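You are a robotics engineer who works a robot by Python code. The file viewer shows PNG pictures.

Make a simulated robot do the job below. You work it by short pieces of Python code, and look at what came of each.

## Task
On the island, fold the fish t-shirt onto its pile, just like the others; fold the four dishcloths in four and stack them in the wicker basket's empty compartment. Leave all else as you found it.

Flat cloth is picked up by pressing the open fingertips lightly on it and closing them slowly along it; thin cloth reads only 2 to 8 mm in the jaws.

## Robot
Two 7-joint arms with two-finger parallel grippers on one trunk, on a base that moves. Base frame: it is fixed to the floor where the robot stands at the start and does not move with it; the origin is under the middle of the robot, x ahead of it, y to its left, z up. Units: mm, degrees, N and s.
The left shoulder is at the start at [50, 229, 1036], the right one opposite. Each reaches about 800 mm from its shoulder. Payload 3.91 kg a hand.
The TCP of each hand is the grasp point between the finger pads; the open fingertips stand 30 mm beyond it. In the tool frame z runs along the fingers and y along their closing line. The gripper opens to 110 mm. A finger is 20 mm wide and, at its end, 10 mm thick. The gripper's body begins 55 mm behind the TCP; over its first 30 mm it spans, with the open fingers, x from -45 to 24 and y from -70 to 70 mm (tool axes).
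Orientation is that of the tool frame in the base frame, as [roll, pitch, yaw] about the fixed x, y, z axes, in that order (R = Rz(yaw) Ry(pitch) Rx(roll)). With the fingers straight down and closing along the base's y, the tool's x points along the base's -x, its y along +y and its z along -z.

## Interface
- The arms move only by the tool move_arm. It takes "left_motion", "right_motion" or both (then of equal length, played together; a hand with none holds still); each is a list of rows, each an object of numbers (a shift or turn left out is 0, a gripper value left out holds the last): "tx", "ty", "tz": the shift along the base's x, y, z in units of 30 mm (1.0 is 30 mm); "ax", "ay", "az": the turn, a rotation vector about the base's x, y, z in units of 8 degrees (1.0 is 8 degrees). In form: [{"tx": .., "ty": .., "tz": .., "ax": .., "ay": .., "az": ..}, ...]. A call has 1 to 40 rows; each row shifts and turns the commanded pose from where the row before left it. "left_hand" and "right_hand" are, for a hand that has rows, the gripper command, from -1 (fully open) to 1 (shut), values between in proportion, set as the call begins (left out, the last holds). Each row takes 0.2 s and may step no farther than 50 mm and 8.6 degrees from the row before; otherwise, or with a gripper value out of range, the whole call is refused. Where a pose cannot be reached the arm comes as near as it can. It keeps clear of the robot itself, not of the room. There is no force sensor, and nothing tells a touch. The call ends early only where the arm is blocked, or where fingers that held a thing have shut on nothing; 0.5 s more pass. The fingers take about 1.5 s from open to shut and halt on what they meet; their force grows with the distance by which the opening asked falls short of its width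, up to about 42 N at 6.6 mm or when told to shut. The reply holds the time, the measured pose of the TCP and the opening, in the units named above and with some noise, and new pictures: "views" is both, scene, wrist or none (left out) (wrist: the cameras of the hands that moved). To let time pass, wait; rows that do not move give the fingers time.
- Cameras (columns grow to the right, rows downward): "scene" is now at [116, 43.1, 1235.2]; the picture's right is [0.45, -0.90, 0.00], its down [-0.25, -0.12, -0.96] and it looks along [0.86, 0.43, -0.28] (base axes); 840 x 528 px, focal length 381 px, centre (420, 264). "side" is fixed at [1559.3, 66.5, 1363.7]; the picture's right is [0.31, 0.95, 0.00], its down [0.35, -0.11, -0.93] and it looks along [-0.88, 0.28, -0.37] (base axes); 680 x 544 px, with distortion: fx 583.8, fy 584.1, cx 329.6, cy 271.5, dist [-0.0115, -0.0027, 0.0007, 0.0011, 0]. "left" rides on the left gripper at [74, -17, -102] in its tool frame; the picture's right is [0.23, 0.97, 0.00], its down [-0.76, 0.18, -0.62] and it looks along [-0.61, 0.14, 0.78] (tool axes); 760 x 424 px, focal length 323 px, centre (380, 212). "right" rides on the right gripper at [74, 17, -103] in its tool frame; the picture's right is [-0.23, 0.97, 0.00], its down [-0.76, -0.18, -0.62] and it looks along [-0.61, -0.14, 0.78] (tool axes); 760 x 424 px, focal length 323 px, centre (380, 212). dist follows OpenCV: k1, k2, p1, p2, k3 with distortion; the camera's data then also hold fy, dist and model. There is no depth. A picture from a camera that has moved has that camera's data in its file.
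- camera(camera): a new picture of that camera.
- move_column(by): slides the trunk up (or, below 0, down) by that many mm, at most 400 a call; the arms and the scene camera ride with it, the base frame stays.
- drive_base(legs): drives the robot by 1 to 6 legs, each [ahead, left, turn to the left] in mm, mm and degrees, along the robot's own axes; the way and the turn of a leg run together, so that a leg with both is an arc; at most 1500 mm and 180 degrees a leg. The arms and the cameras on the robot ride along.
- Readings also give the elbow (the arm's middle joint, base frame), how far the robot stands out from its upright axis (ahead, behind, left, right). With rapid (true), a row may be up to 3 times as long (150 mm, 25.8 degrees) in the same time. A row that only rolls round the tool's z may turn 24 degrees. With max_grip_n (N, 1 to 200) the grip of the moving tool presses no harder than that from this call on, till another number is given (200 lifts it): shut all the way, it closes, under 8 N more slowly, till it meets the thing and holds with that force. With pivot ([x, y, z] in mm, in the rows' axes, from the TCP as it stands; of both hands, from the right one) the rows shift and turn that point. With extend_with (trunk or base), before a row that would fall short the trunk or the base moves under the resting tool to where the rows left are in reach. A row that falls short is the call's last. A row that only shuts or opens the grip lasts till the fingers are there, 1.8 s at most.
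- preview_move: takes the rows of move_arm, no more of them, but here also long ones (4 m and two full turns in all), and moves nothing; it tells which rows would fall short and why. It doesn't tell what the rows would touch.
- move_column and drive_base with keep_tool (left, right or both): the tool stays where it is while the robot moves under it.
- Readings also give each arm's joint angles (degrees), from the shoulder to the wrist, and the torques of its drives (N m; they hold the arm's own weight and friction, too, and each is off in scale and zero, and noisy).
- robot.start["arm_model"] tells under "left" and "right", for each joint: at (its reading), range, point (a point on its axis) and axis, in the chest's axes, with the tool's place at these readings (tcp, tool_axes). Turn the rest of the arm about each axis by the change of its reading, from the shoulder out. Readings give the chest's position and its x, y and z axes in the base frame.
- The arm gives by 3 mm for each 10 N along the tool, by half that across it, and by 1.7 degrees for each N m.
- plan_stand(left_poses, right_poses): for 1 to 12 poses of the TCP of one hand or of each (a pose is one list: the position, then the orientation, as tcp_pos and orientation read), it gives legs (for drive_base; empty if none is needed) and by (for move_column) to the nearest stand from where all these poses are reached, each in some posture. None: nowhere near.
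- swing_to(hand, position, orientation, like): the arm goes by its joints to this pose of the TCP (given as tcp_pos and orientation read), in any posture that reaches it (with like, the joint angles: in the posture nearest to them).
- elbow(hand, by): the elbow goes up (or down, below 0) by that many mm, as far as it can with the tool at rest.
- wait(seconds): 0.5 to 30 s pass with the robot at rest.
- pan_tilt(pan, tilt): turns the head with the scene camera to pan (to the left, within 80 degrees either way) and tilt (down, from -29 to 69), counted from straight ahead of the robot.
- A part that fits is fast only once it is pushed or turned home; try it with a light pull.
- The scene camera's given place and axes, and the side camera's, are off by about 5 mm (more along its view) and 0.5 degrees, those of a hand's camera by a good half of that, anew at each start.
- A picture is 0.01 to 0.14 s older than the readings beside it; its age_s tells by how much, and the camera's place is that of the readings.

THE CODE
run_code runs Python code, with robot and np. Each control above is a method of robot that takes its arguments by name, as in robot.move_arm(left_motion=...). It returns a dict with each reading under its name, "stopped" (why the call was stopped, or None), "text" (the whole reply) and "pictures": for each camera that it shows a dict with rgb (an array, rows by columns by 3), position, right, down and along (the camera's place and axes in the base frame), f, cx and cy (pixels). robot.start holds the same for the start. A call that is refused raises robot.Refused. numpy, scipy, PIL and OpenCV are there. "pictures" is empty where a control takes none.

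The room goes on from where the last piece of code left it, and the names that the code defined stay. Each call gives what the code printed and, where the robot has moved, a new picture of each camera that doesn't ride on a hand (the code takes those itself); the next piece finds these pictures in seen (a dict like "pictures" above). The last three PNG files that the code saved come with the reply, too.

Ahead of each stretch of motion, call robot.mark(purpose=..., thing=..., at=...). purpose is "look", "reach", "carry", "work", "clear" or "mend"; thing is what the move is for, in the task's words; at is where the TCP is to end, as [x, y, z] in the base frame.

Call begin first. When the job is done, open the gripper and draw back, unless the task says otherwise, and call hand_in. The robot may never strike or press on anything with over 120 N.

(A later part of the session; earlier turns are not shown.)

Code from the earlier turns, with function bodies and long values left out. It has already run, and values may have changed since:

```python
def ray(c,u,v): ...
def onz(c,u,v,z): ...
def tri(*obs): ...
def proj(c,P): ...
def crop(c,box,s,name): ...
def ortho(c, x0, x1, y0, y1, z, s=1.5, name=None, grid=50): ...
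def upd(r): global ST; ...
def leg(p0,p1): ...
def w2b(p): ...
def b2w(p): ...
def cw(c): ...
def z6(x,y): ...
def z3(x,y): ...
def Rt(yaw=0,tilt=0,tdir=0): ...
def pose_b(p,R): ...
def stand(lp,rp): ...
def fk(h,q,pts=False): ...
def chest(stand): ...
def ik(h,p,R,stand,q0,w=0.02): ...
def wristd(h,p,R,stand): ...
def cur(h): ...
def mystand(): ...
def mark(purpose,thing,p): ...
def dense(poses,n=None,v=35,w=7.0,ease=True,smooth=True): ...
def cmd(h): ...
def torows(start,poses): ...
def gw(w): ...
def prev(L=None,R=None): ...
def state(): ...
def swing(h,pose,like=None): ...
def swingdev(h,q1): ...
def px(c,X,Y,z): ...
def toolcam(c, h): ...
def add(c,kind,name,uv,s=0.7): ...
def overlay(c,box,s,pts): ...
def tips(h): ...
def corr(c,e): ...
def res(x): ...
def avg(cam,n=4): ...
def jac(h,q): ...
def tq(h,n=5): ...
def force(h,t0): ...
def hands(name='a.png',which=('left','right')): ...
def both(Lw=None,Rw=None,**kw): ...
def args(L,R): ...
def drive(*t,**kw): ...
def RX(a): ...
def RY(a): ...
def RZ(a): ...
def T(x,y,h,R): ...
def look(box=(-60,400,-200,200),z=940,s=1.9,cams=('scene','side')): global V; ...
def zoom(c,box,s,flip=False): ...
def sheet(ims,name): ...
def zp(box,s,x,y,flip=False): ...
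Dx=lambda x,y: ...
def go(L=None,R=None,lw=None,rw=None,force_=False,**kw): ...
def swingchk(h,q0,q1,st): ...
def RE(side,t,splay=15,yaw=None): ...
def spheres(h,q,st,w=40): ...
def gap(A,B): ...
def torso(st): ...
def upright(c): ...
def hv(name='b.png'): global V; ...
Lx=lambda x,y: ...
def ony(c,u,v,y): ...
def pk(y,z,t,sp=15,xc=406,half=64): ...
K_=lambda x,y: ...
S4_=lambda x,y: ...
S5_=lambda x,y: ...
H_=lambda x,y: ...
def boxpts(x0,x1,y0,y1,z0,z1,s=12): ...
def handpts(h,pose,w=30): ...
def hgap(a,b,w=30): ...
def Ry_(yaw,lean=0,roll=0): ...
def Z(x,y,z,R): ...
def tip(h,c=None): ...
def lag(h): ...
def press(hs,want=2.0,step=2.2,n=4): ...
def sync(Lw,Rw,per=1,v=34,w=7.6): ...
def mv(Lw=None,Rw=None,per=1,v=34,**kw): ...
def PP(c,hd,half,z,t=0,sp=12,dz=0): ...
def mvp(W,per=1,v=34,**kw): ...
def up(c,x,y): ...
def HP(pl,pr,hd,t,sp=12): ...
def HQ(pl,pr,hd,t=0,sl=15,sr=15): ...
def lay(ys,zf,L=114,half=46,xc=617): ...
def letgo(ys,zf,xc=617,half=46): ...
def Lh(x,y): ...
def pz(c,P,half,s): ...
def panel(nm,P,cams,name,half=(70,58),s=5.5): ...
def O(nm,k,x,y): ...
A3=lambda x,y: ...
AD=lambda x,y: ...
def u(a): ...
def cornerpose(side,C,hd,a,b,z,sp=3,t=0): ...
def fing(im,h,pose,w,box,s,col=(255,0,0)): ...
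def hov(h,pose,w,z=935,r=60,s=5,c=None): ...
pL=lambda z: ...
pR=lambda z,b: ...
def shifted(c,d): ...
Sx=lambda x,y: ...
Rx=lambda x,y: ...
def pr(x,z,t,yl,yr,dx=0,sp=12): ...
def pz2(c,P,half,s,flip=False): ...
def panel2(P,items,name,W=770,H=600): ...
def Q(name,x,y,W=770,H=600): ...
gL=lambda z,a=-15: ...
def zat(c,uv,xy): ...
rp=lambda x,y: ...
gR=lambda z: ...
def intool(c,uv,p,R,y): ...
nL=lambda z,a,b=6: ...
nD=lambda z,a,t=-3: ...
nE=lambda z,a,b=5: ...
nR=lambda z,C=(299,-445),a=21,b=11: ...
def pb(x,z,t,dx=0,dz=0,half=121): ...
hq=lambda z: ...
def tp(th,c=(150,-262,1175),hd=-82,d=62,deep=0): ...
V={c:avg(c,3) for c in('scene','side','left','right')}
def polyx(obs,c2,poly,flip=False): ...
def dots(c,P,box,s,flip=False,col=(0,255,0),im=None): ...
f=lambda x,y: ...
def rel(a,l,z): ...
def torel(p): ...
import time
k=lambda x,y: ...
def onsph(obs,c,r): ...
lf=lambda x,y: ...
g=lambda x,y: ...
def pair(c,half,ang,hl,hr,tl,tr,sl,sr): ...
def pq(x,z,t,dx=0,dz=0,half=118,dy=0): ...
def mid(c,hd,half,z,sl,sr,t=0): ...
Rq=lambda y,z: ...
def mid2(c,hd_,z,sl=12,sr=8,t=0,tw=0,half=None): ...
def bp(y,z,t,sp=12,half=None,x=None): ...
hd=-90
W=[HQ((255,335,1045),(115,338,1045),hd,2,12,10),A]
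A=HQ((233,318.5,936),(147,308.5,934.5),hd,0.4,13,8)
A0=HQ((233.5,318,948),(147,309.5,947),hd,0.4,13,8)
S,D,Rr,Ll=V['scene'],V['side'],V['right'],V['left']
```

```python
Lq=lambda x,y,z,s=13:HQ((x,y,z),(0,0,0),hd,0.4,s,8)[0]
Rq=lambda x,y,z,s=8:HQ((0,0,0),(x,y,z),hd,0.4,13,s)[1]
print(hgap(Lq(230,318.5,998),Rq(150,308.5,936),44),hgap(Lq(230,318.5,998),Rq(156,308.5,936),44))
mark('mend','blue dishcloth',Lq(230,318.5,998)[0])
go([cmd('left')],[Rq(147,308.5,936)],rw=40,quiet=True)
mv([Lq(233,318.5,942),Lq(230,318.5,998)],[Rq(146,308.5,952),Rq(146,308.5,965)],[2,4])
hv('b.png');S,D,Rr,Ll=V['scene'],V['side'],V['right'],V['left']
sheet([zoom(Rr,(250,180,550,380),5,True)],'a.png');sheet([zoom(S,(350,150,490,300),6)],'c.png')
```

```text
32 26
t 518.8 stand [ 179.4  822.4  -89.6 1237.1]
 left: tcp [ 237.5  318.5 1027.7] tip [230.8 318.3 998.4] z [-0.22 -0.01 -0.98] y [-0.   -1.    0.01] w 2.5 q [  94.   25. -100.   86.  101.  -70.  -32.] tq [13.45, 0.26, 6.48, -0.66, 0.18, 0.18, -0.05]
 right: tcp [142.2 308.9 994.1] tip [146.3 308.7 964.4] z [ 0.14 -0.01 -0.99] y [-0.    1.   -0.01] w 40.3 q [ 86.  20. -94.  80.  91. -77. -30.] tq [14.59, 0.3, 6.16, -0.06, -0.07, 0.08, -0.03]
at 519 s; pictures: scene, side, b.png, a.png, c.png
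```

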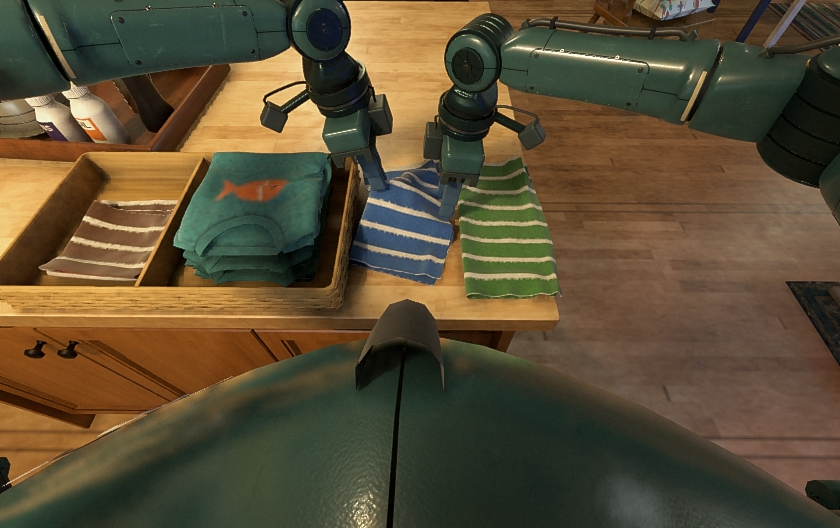

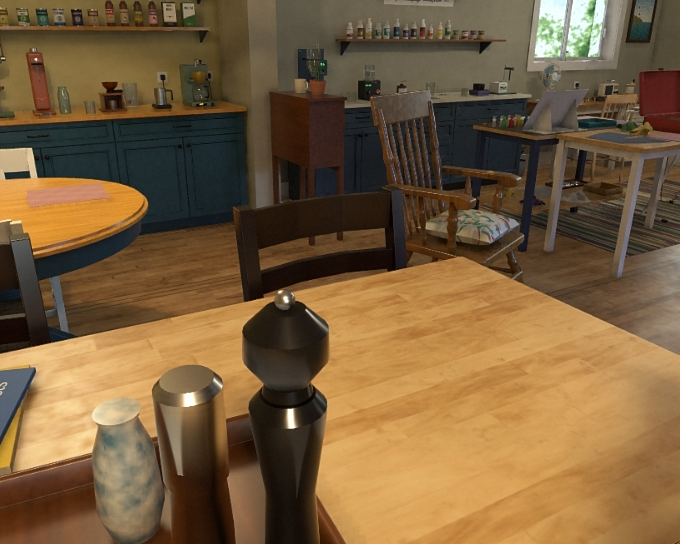

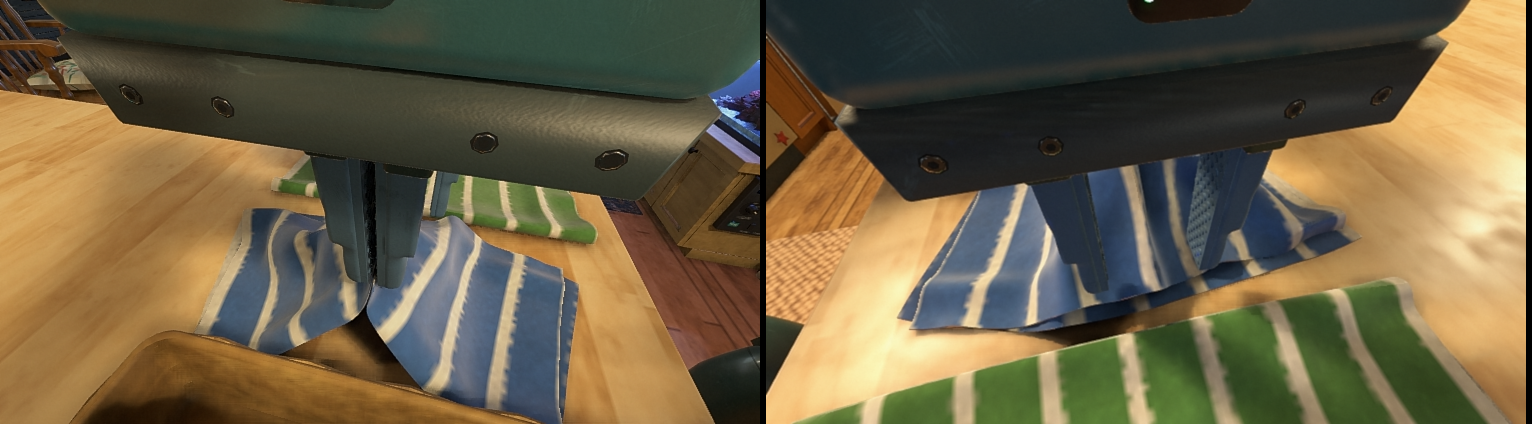

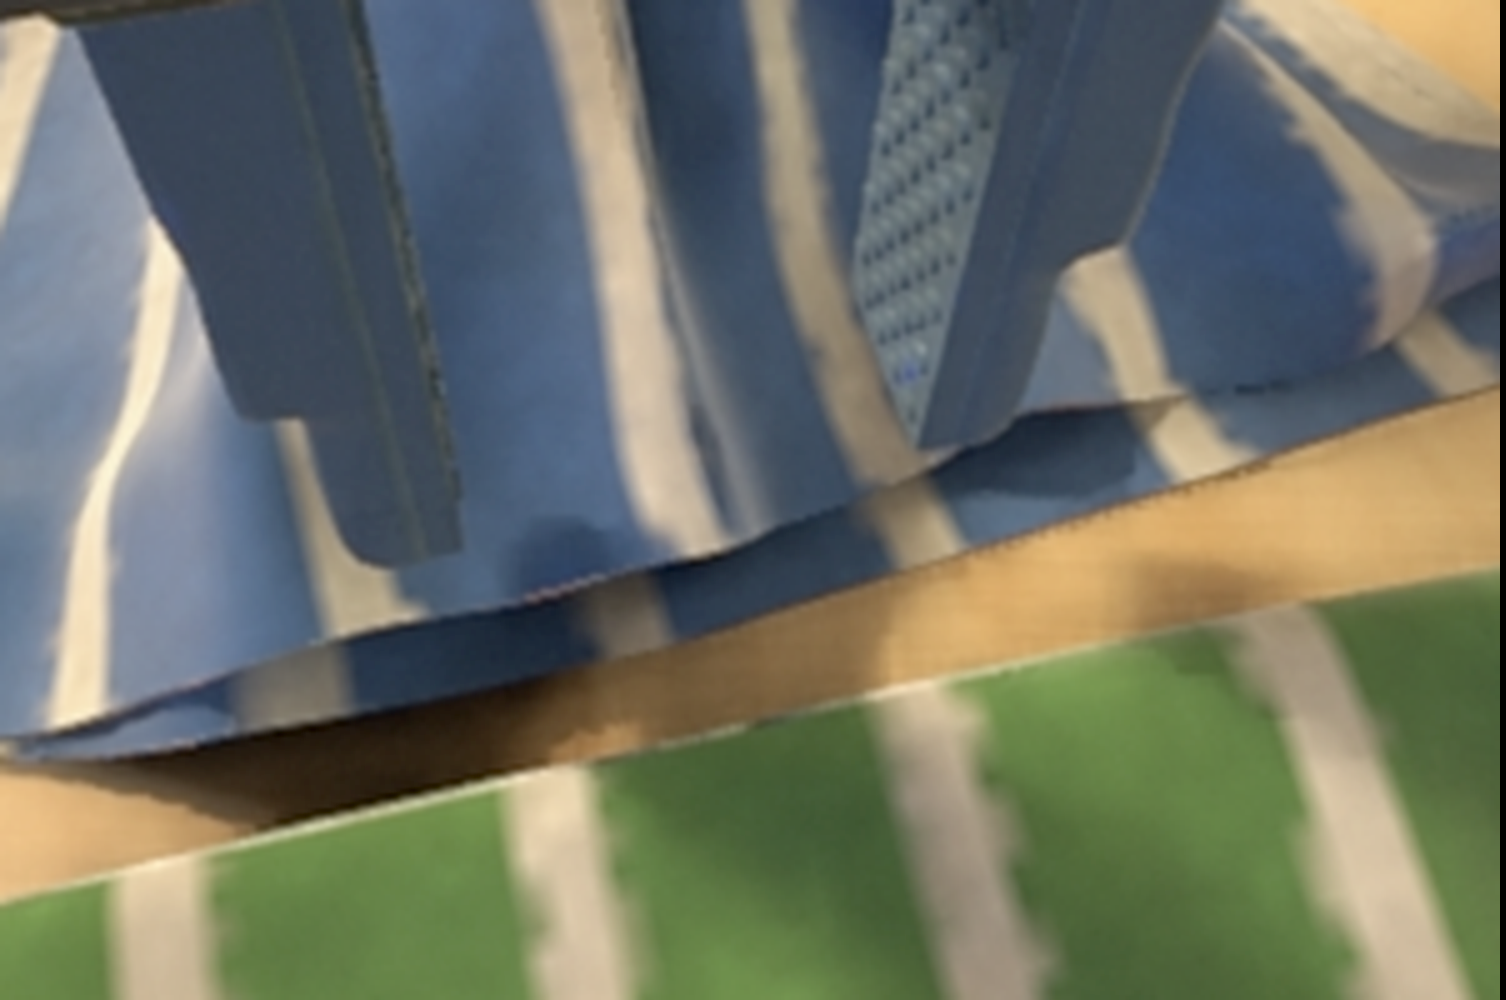

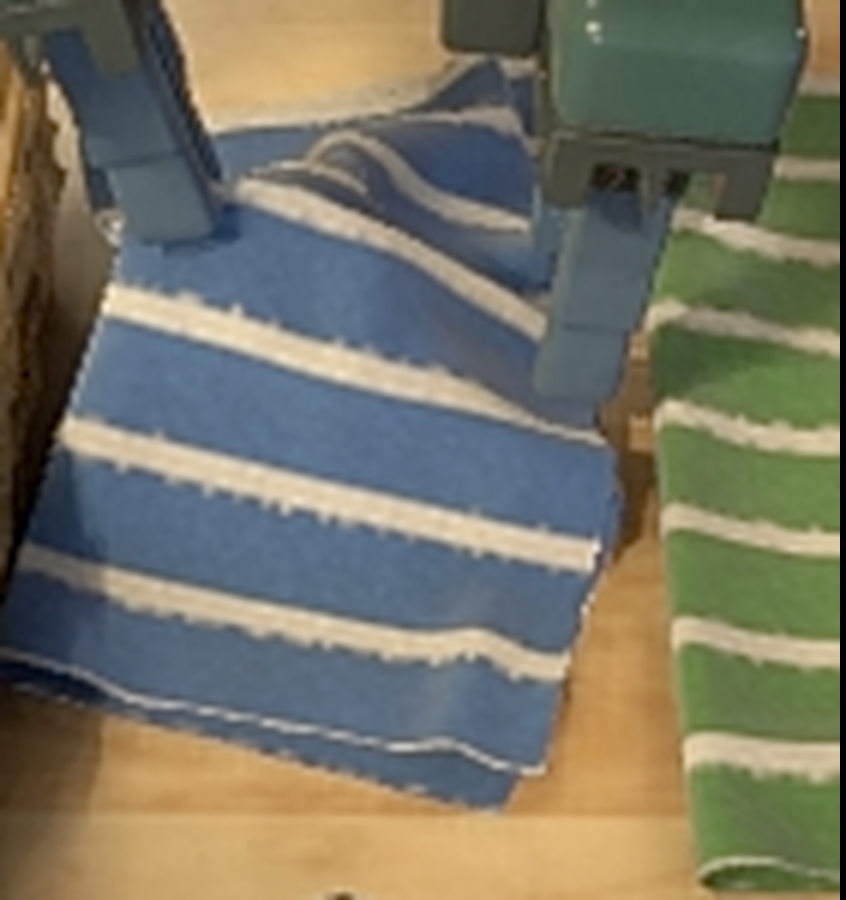

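```python
f=lambda x,y:(250+x/5-.5,180+y/5-.5)
for n,q in(('bot far',(930,560)),('bot mid -Y boundary',(672,642)),('bot near',(300,722)),('top far',(900,478)),('top mid -Y boundary',(732,545)),('top near',(380,630))):
    o,d=ray(*up(Rr,*f(*q)));print(n,[(o+d*(z-o[2])/d[2]).round().tolist() for z in(935,942,950,958)])
print('near top',tri(up(Rr,*f(380,630)),(S,350+606/6,150+440/6)))
sheet([hov('right',Rq(146,308.5,936),40,936,60,6),hov('right',Rq(146,308.5,936),40,946,60,6)],'a.png')
print(tip('left'),cur('right')[0],Rr['position'])
```

```text
bot far [[141.0, 281.0, 935.0], [137.0, 283.0, 942.0], [132.0, 286.0, 950.0], [128.0, 288.0, 958.0]]
bot mid -Y boundary [[138.0, 310.0, 935.0], [134.0, 311.0, 942.0], [130.0, 312.0, 950.0], [125.0, 313.0, 958.0]]
bot near [[138.0, 348.0, 935.0], [135.0, 347.0, 942.0], [130.0, 346.0, 950.0], [126.0, 345.0, 958.0]]
top far [[152.0, 281.0, 935.0], [147.0, 283.0, 942.0], [142.0, 285.0, 950.0], [137.0, 288.0, 958.0]]
top mid -Y boundary [[148.0, 301.0, 935.0], [144.0, 302.0, 942.0], [139.0, 304.0, 950.0], [134.0, 305.0, 958.0]]
top near [[147.0, 339.0, 935.0], [143.0, 339.0, 942.0], [138.0, 338.0, 950.0], [133.0, 338.0, 958.0]]
near top (array([135.8, 340.2, 947.7]), [3.3, 3.3])
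[230.81894641 318.30152613 998.44623228] [142.24596607 308.90886219 994.1       ] [  54.28419195  327.89932275 1086.64569466]
at 519 s; pictures: a.png
```

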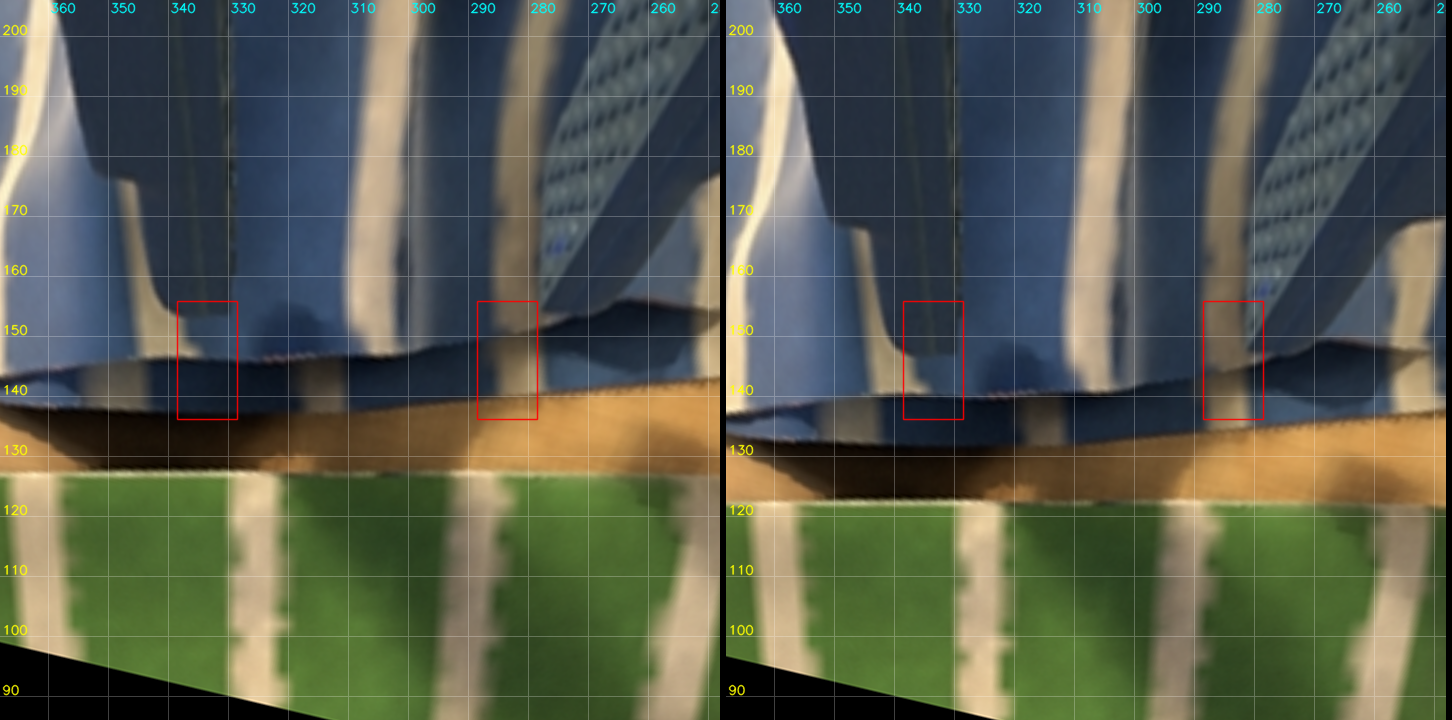

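```python
La=Lq(231,318.5,996,20);Ra=Rq(148,308,933.5,2);print(hgap(La,Ra,40))
mark('mend','blue dishcloth',Ra[0])
mv([Lq(231,318.5,997,19),La],[Rq(147.5,308,947,3),Ra],[2,2],quiet=True)
press(['right'],2.8,1.5)
hv('b.png');S,D,Rr,Ll=V['scene'],V['side'],V['right'],V['left']
sheet([zoom(Rr,(250,180,550,380),5,True)],'a.png')
```

```text
33
press {'right': (4.1, np.float64(936.1))}
at 520 s; pictures: scene, side, b.png, a.png
```

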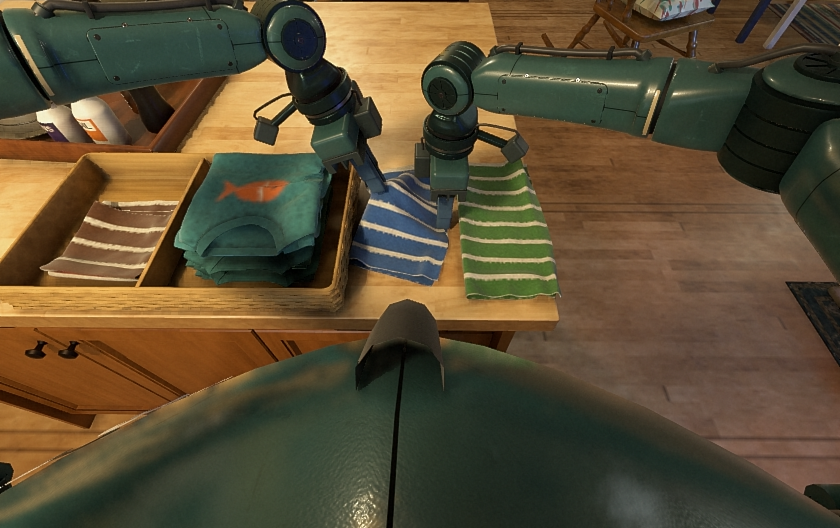

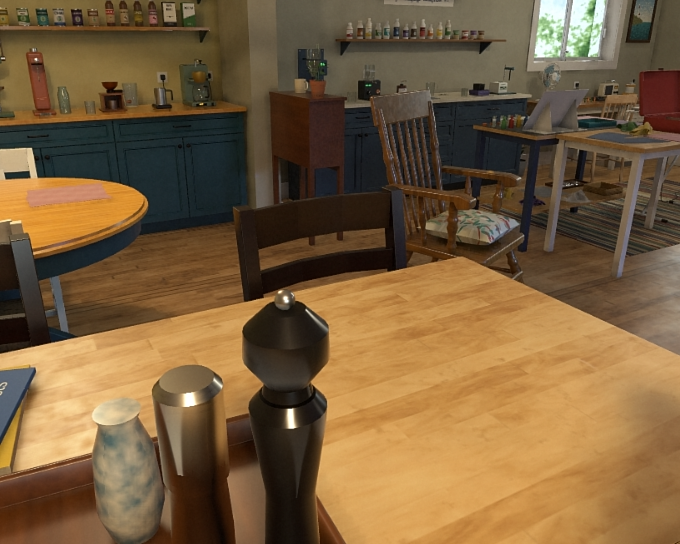

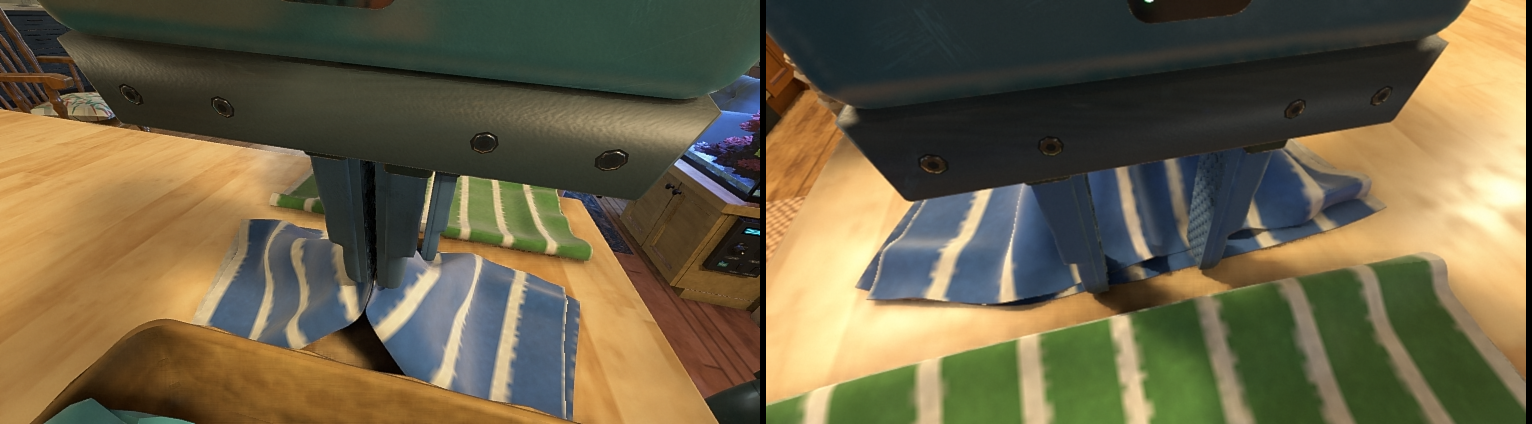

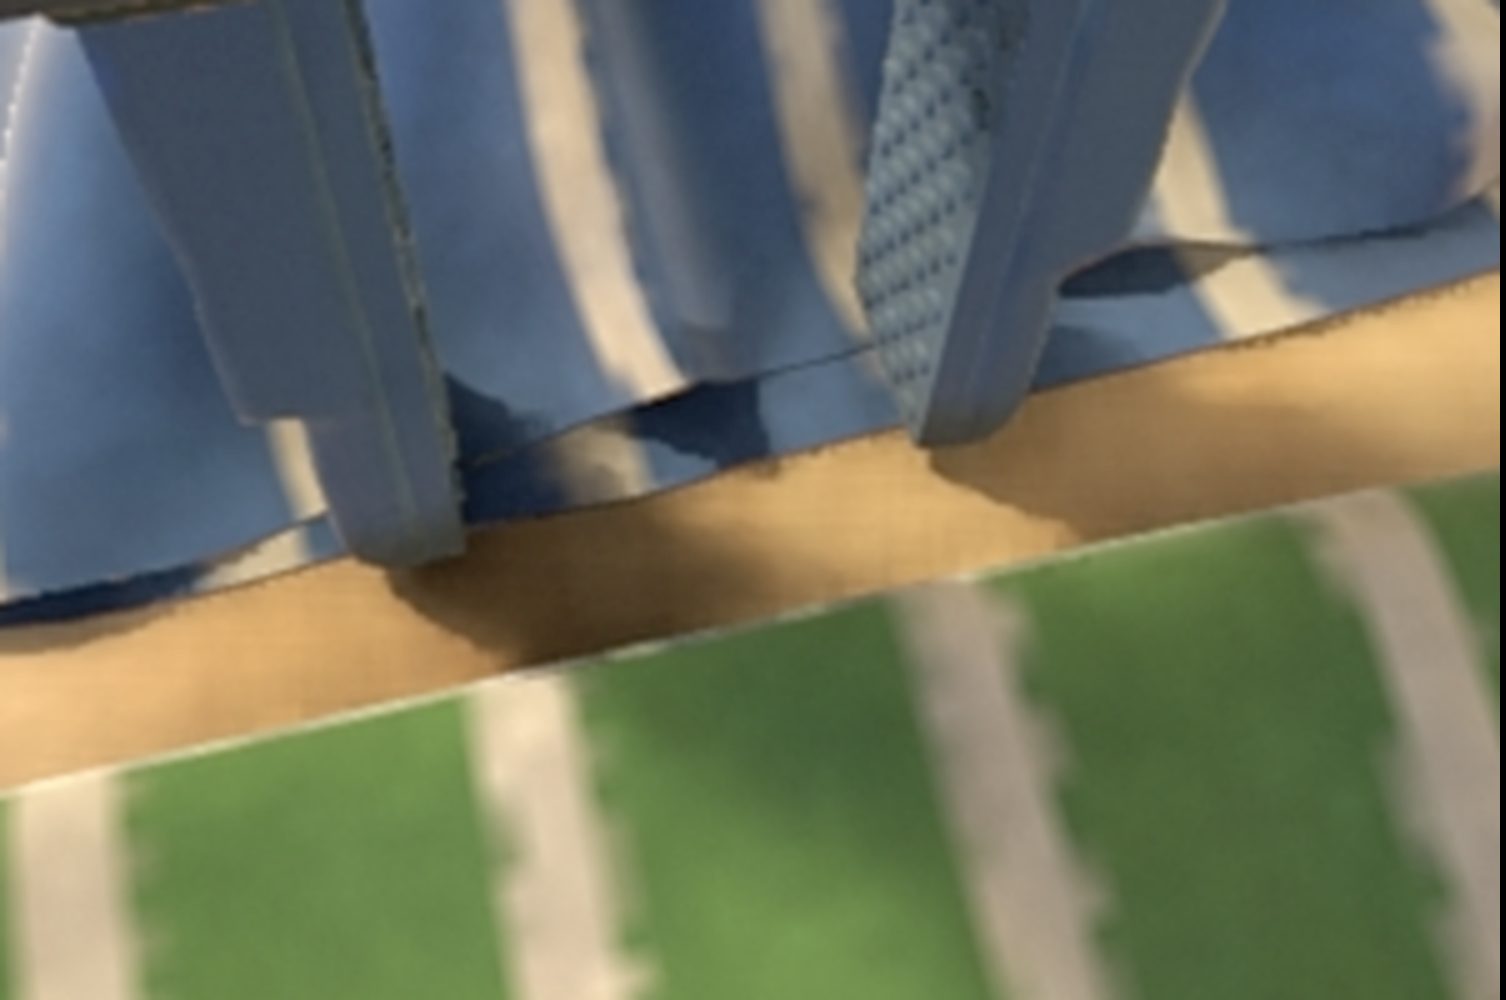

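```python
mark('work','blue dishcloth',cmd('right')[0])
go(None,[cmd('right')],rw=0)
hv('b.png');S,D,Rr,Ll=V['scene'],V['side'],V['right'],V['left']
sheet([zoom(Rr,(290,190,510,350),6,True)],'a.png');sheet([zoom(S,(350,150,490,300),6)],'c.png')
```

```text
right off by [1.1 0.  4.1]
t 522.1 stand [ 179.5  823.3  -89.6 1238.5]
 left: tcp [ 241.9  318.9 1024.6] tip [231.7 318.7 996.4] z [-0.34 -0.01 -0.94] y [-0.   -1.    0.01] w 2.5 q [ 92.  29. -99.  88. 103. -65. -36.] tq [13.74, -0.1, 6.72, -0.08, 0.19, 0.23, 0.0]
 right: tcp [148.  308.2 966.1] tip [149.2 308.  936.1] z [ 0.04 -0.01 -1.  ] y [-0.    1.   -0.01] w 3.6 q [ 84.  15. -97.  76.  88. -78. -29.] tq [11.93, -0.02, 3.44, -0.83, -0.48, 0.14, -0.01]
at 522 s; pictures: scene, side, b.png, a.png, c.png
```

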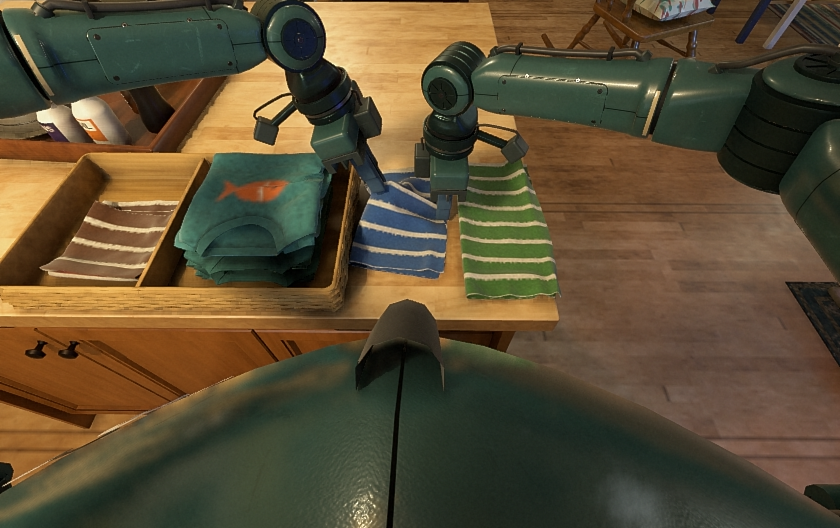

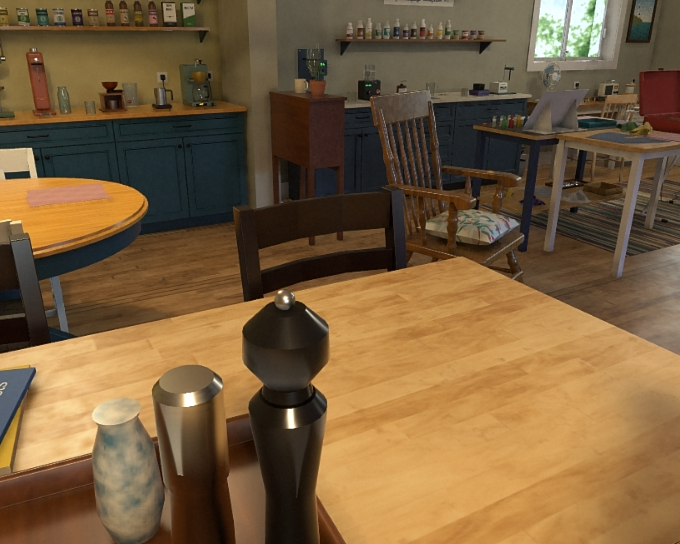

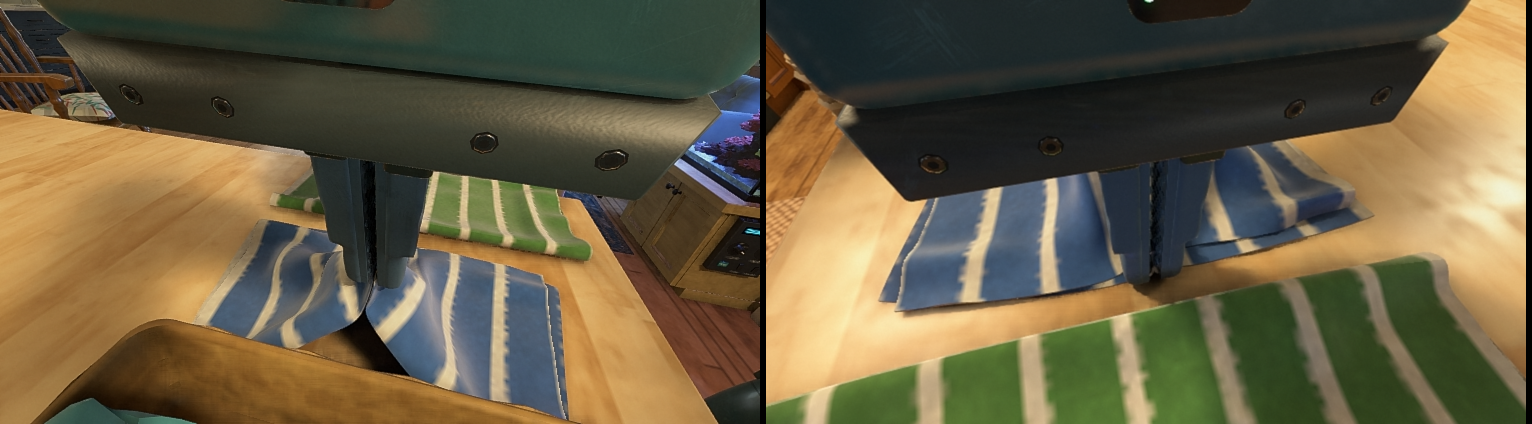

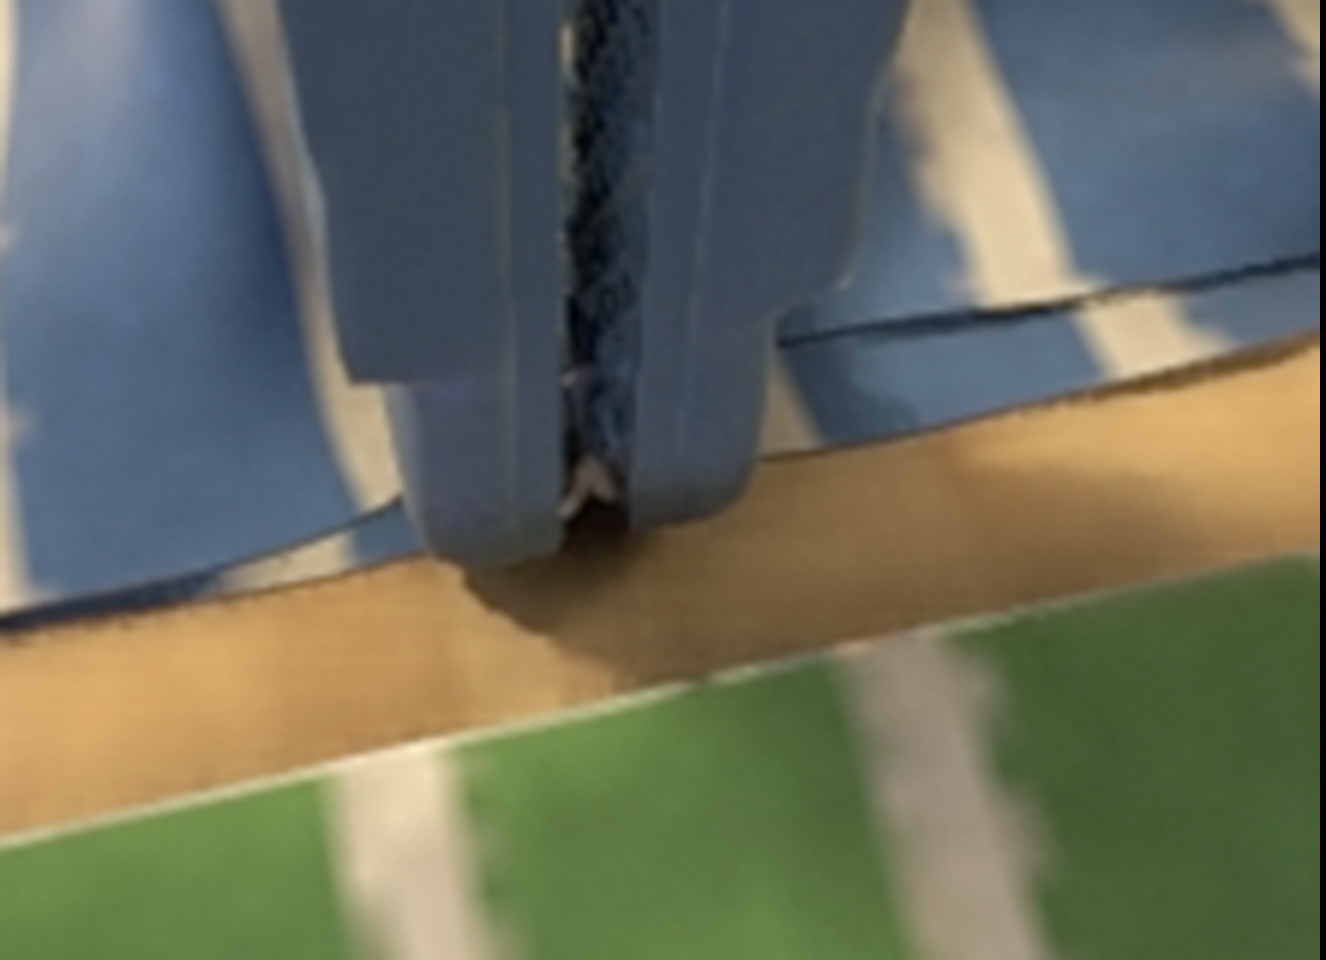

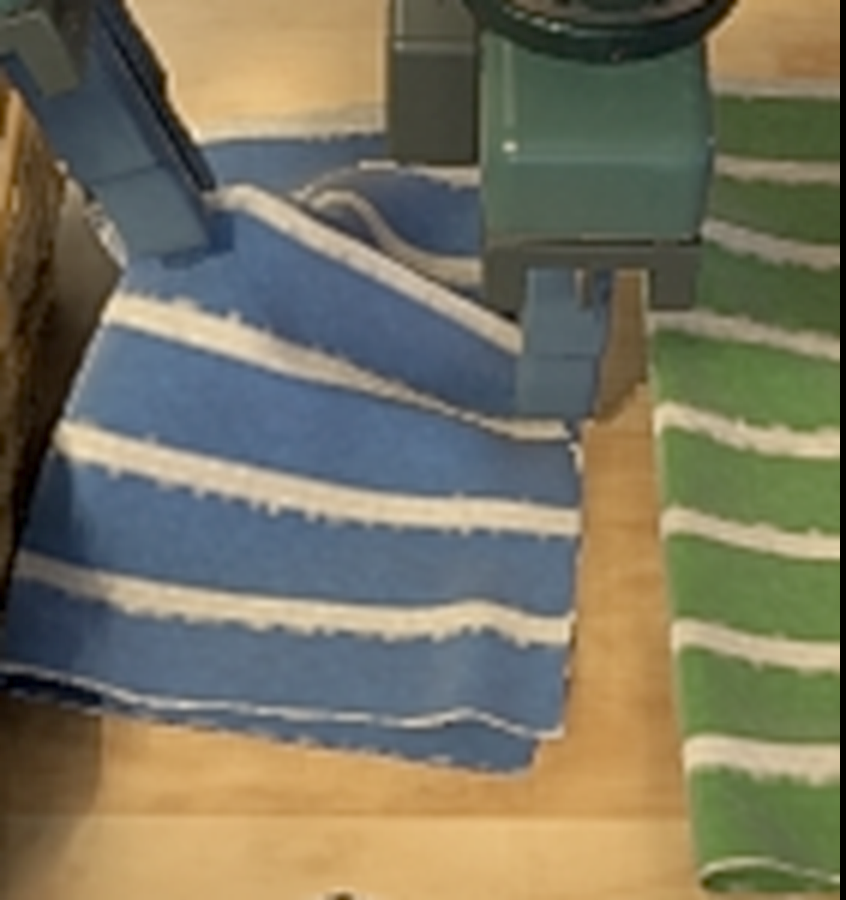

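```python
W=[(Lq(234,318.5,1005,18),Rq(142,309,975,2)),(Lq(236,320,1050,16),Rq(139,311,1042,3)),(Lq(237,345,1115,14),Rq(139,338,1111,4)),(Lq(238,400,1165,14),Rq(140,394,1161,5))]
print([(hgap(a,b,4),np.linalg.norm(tip('left',a)-tip('right',b)).round()) for a,b in W])
mark('carry','blue dishcloth',W[-1][0][0])
mvp(W,[2,3,3,3])
time.sleep(1)
hv('b.png');S,D,Rr,Ll=V['scene'],V['side'],V['right'],V['left']
sheet([zoom(S,(330,60,500,250),3.6),zoom(Ll,(290,230,470,424),3.3,True),zoom(Rr,(300,230,480,424),3.3,True)],'a.png')
```

```text
[(35, np.float64(97.0)), (38, np.float64(98.0)), (38, np.float64(98.0)), (39, np.float64(98.0))]
t 524.8 stand [ 179.2  822.5  -89.6 1237.3]
 left: tcp [ 246.1  400.6 1194.3] tip [ 238.9  400.3 1165.2] z [-0.24 -0.01 -0.97] y [ 0.   -1.    0.01] w 2.5 q [112.  33. -92. 102. 115. -83. -21.] tq [11.24, -0.94, 6.24, -1.74, 0.2, 0.1, -0.01]
 right: tcp [ 137.2  393.8 1191.4] tip [ 139.7  393.7 1161.5] z [ 0.08 -0.   -1.  ] y [-0.  1. -0.] w 3.6 q [105.  24. -83.  96. 107. -96. -15.] tq [12.49, -0.09, 5.81, -1.83, 0.01, -0.1, -0.12]
at 526 s; pictures: scene, side, b.png, a.png
```

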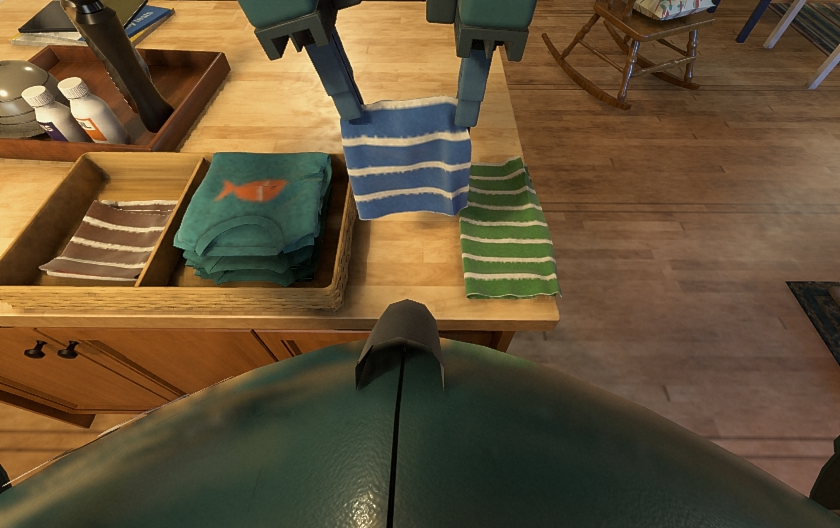

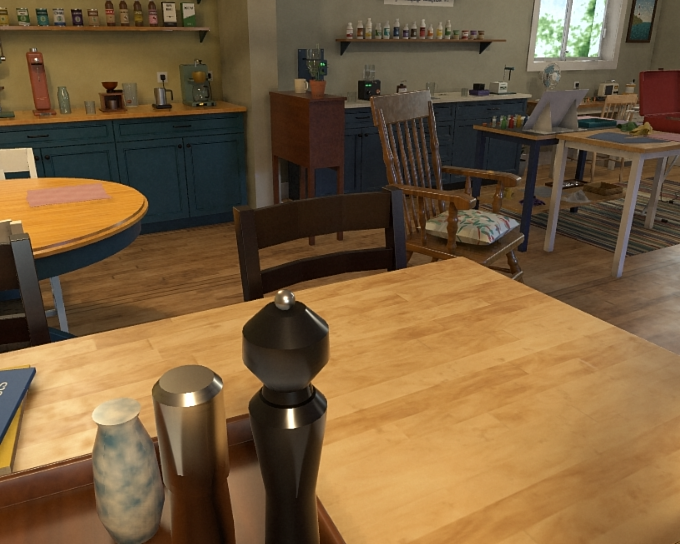

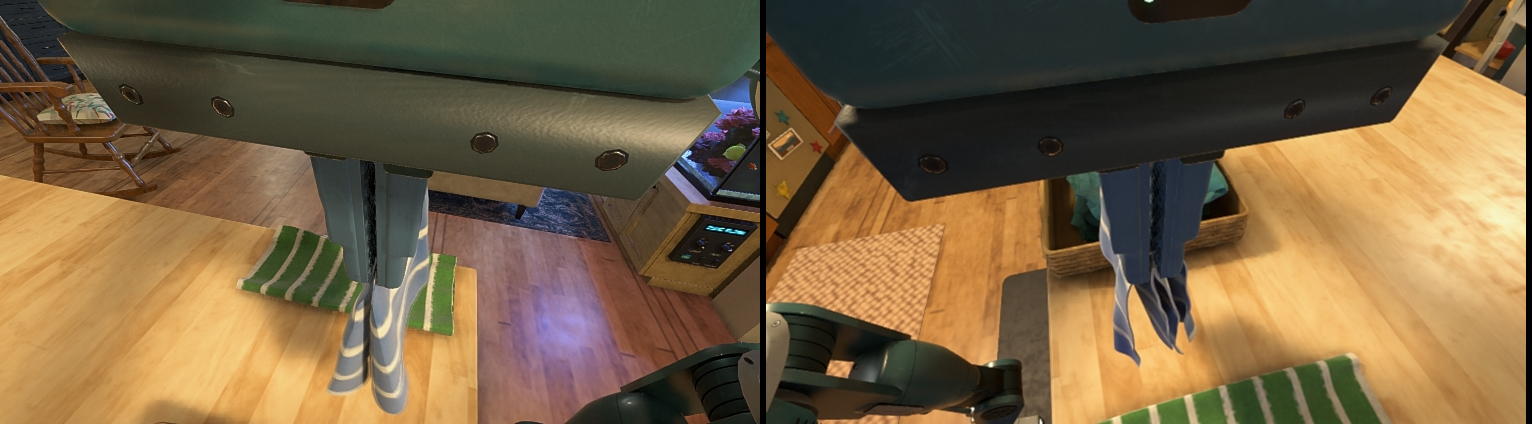

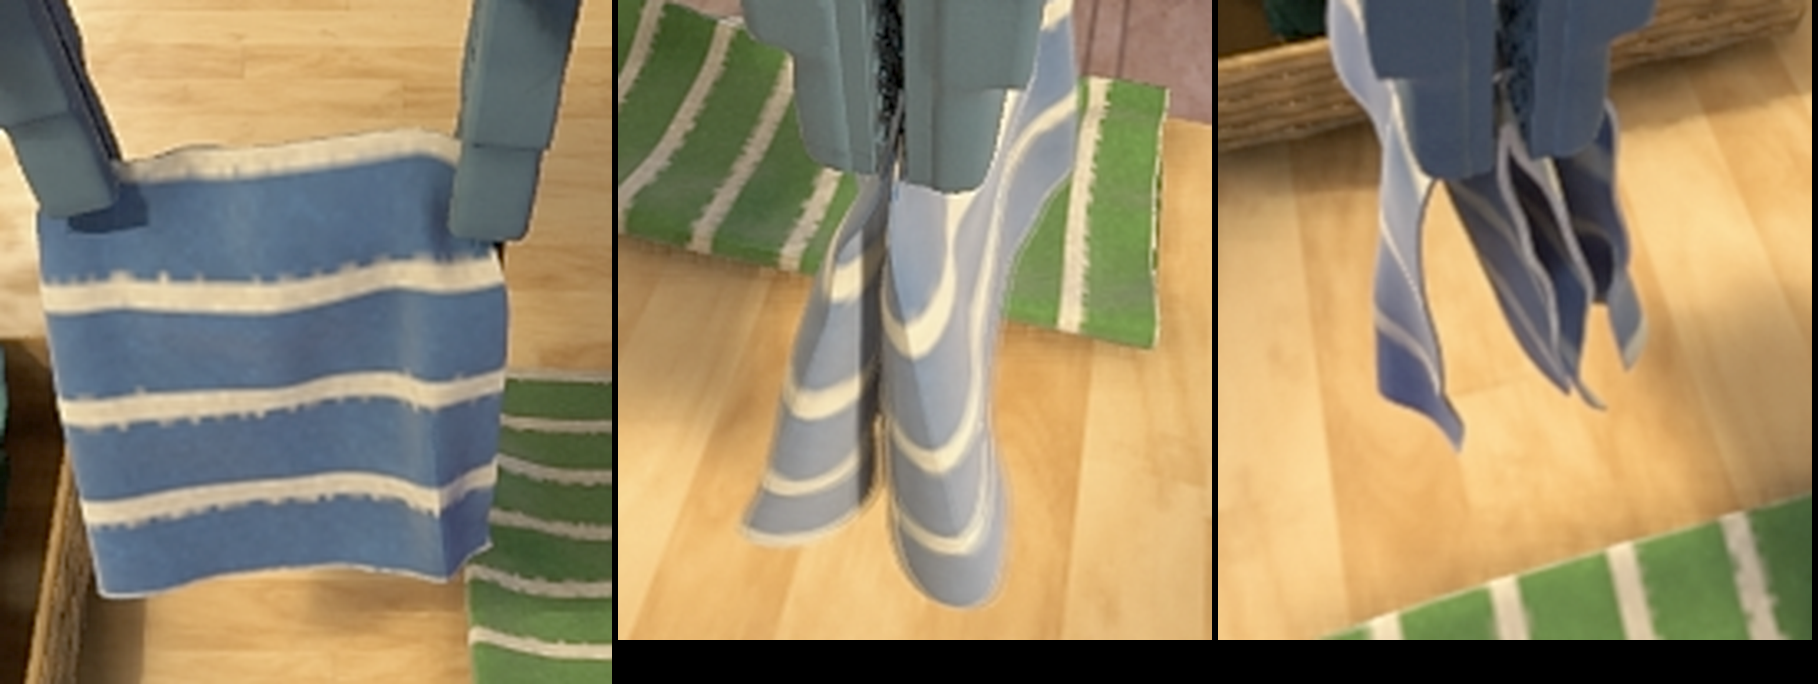

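```python
mark('carry','blue dishcloth',(680,415,1194))
drive((612,840,-90))
time.sleep(1.5)
hv('b.png');S,D,Rr,Ll=V['scene'],V['side'],V['right'],V['left'];state()
sheet([zoom(S,(330,60,500,290),3.2),zoom(Ll,(250,230,470,424),3.,True),zoom(Rr,(300,230,520,424),3.,True)],'a.png')
a=ortho(Ll,500,740,220,500,960,2.8,None,20);b=ortho(Rr,500,740,220,500,960,2.8,None,20)
sheet([a,b],'c.png')
```

```text
stand (np.float64(603.8), np.float64(839.1), -90.4, np.float64(1237.2)) None None
 left: tcp [ 663.6  415.4 1193.7] tip [ 656.4  415.3 1164.6] z [-0.24 -0.   -0.97] y [-0.02 -1.    0.01] w 2.5 q [112.  33. -92. 102. 115. -83. -21.] tq [12.05, -0.78, 6.15, -1.69, 0.09, 0.17, 0.04]
 right: tcp [ 555.2  411.  1191. ] tip [ 557.8  410.9 1161.1] z [ 0.09 -0.   -1.  ] y [ 0.01  1.   -0.  ] w 3.6 q [105.  24. -83.  96. 107. -96. -15.] tq [12.78, 0.66, 6.13, -1.7, -0.04, 0.07, -0.03]
at 531 s; pictures: scene, side, b.png, a.png, c.png
```

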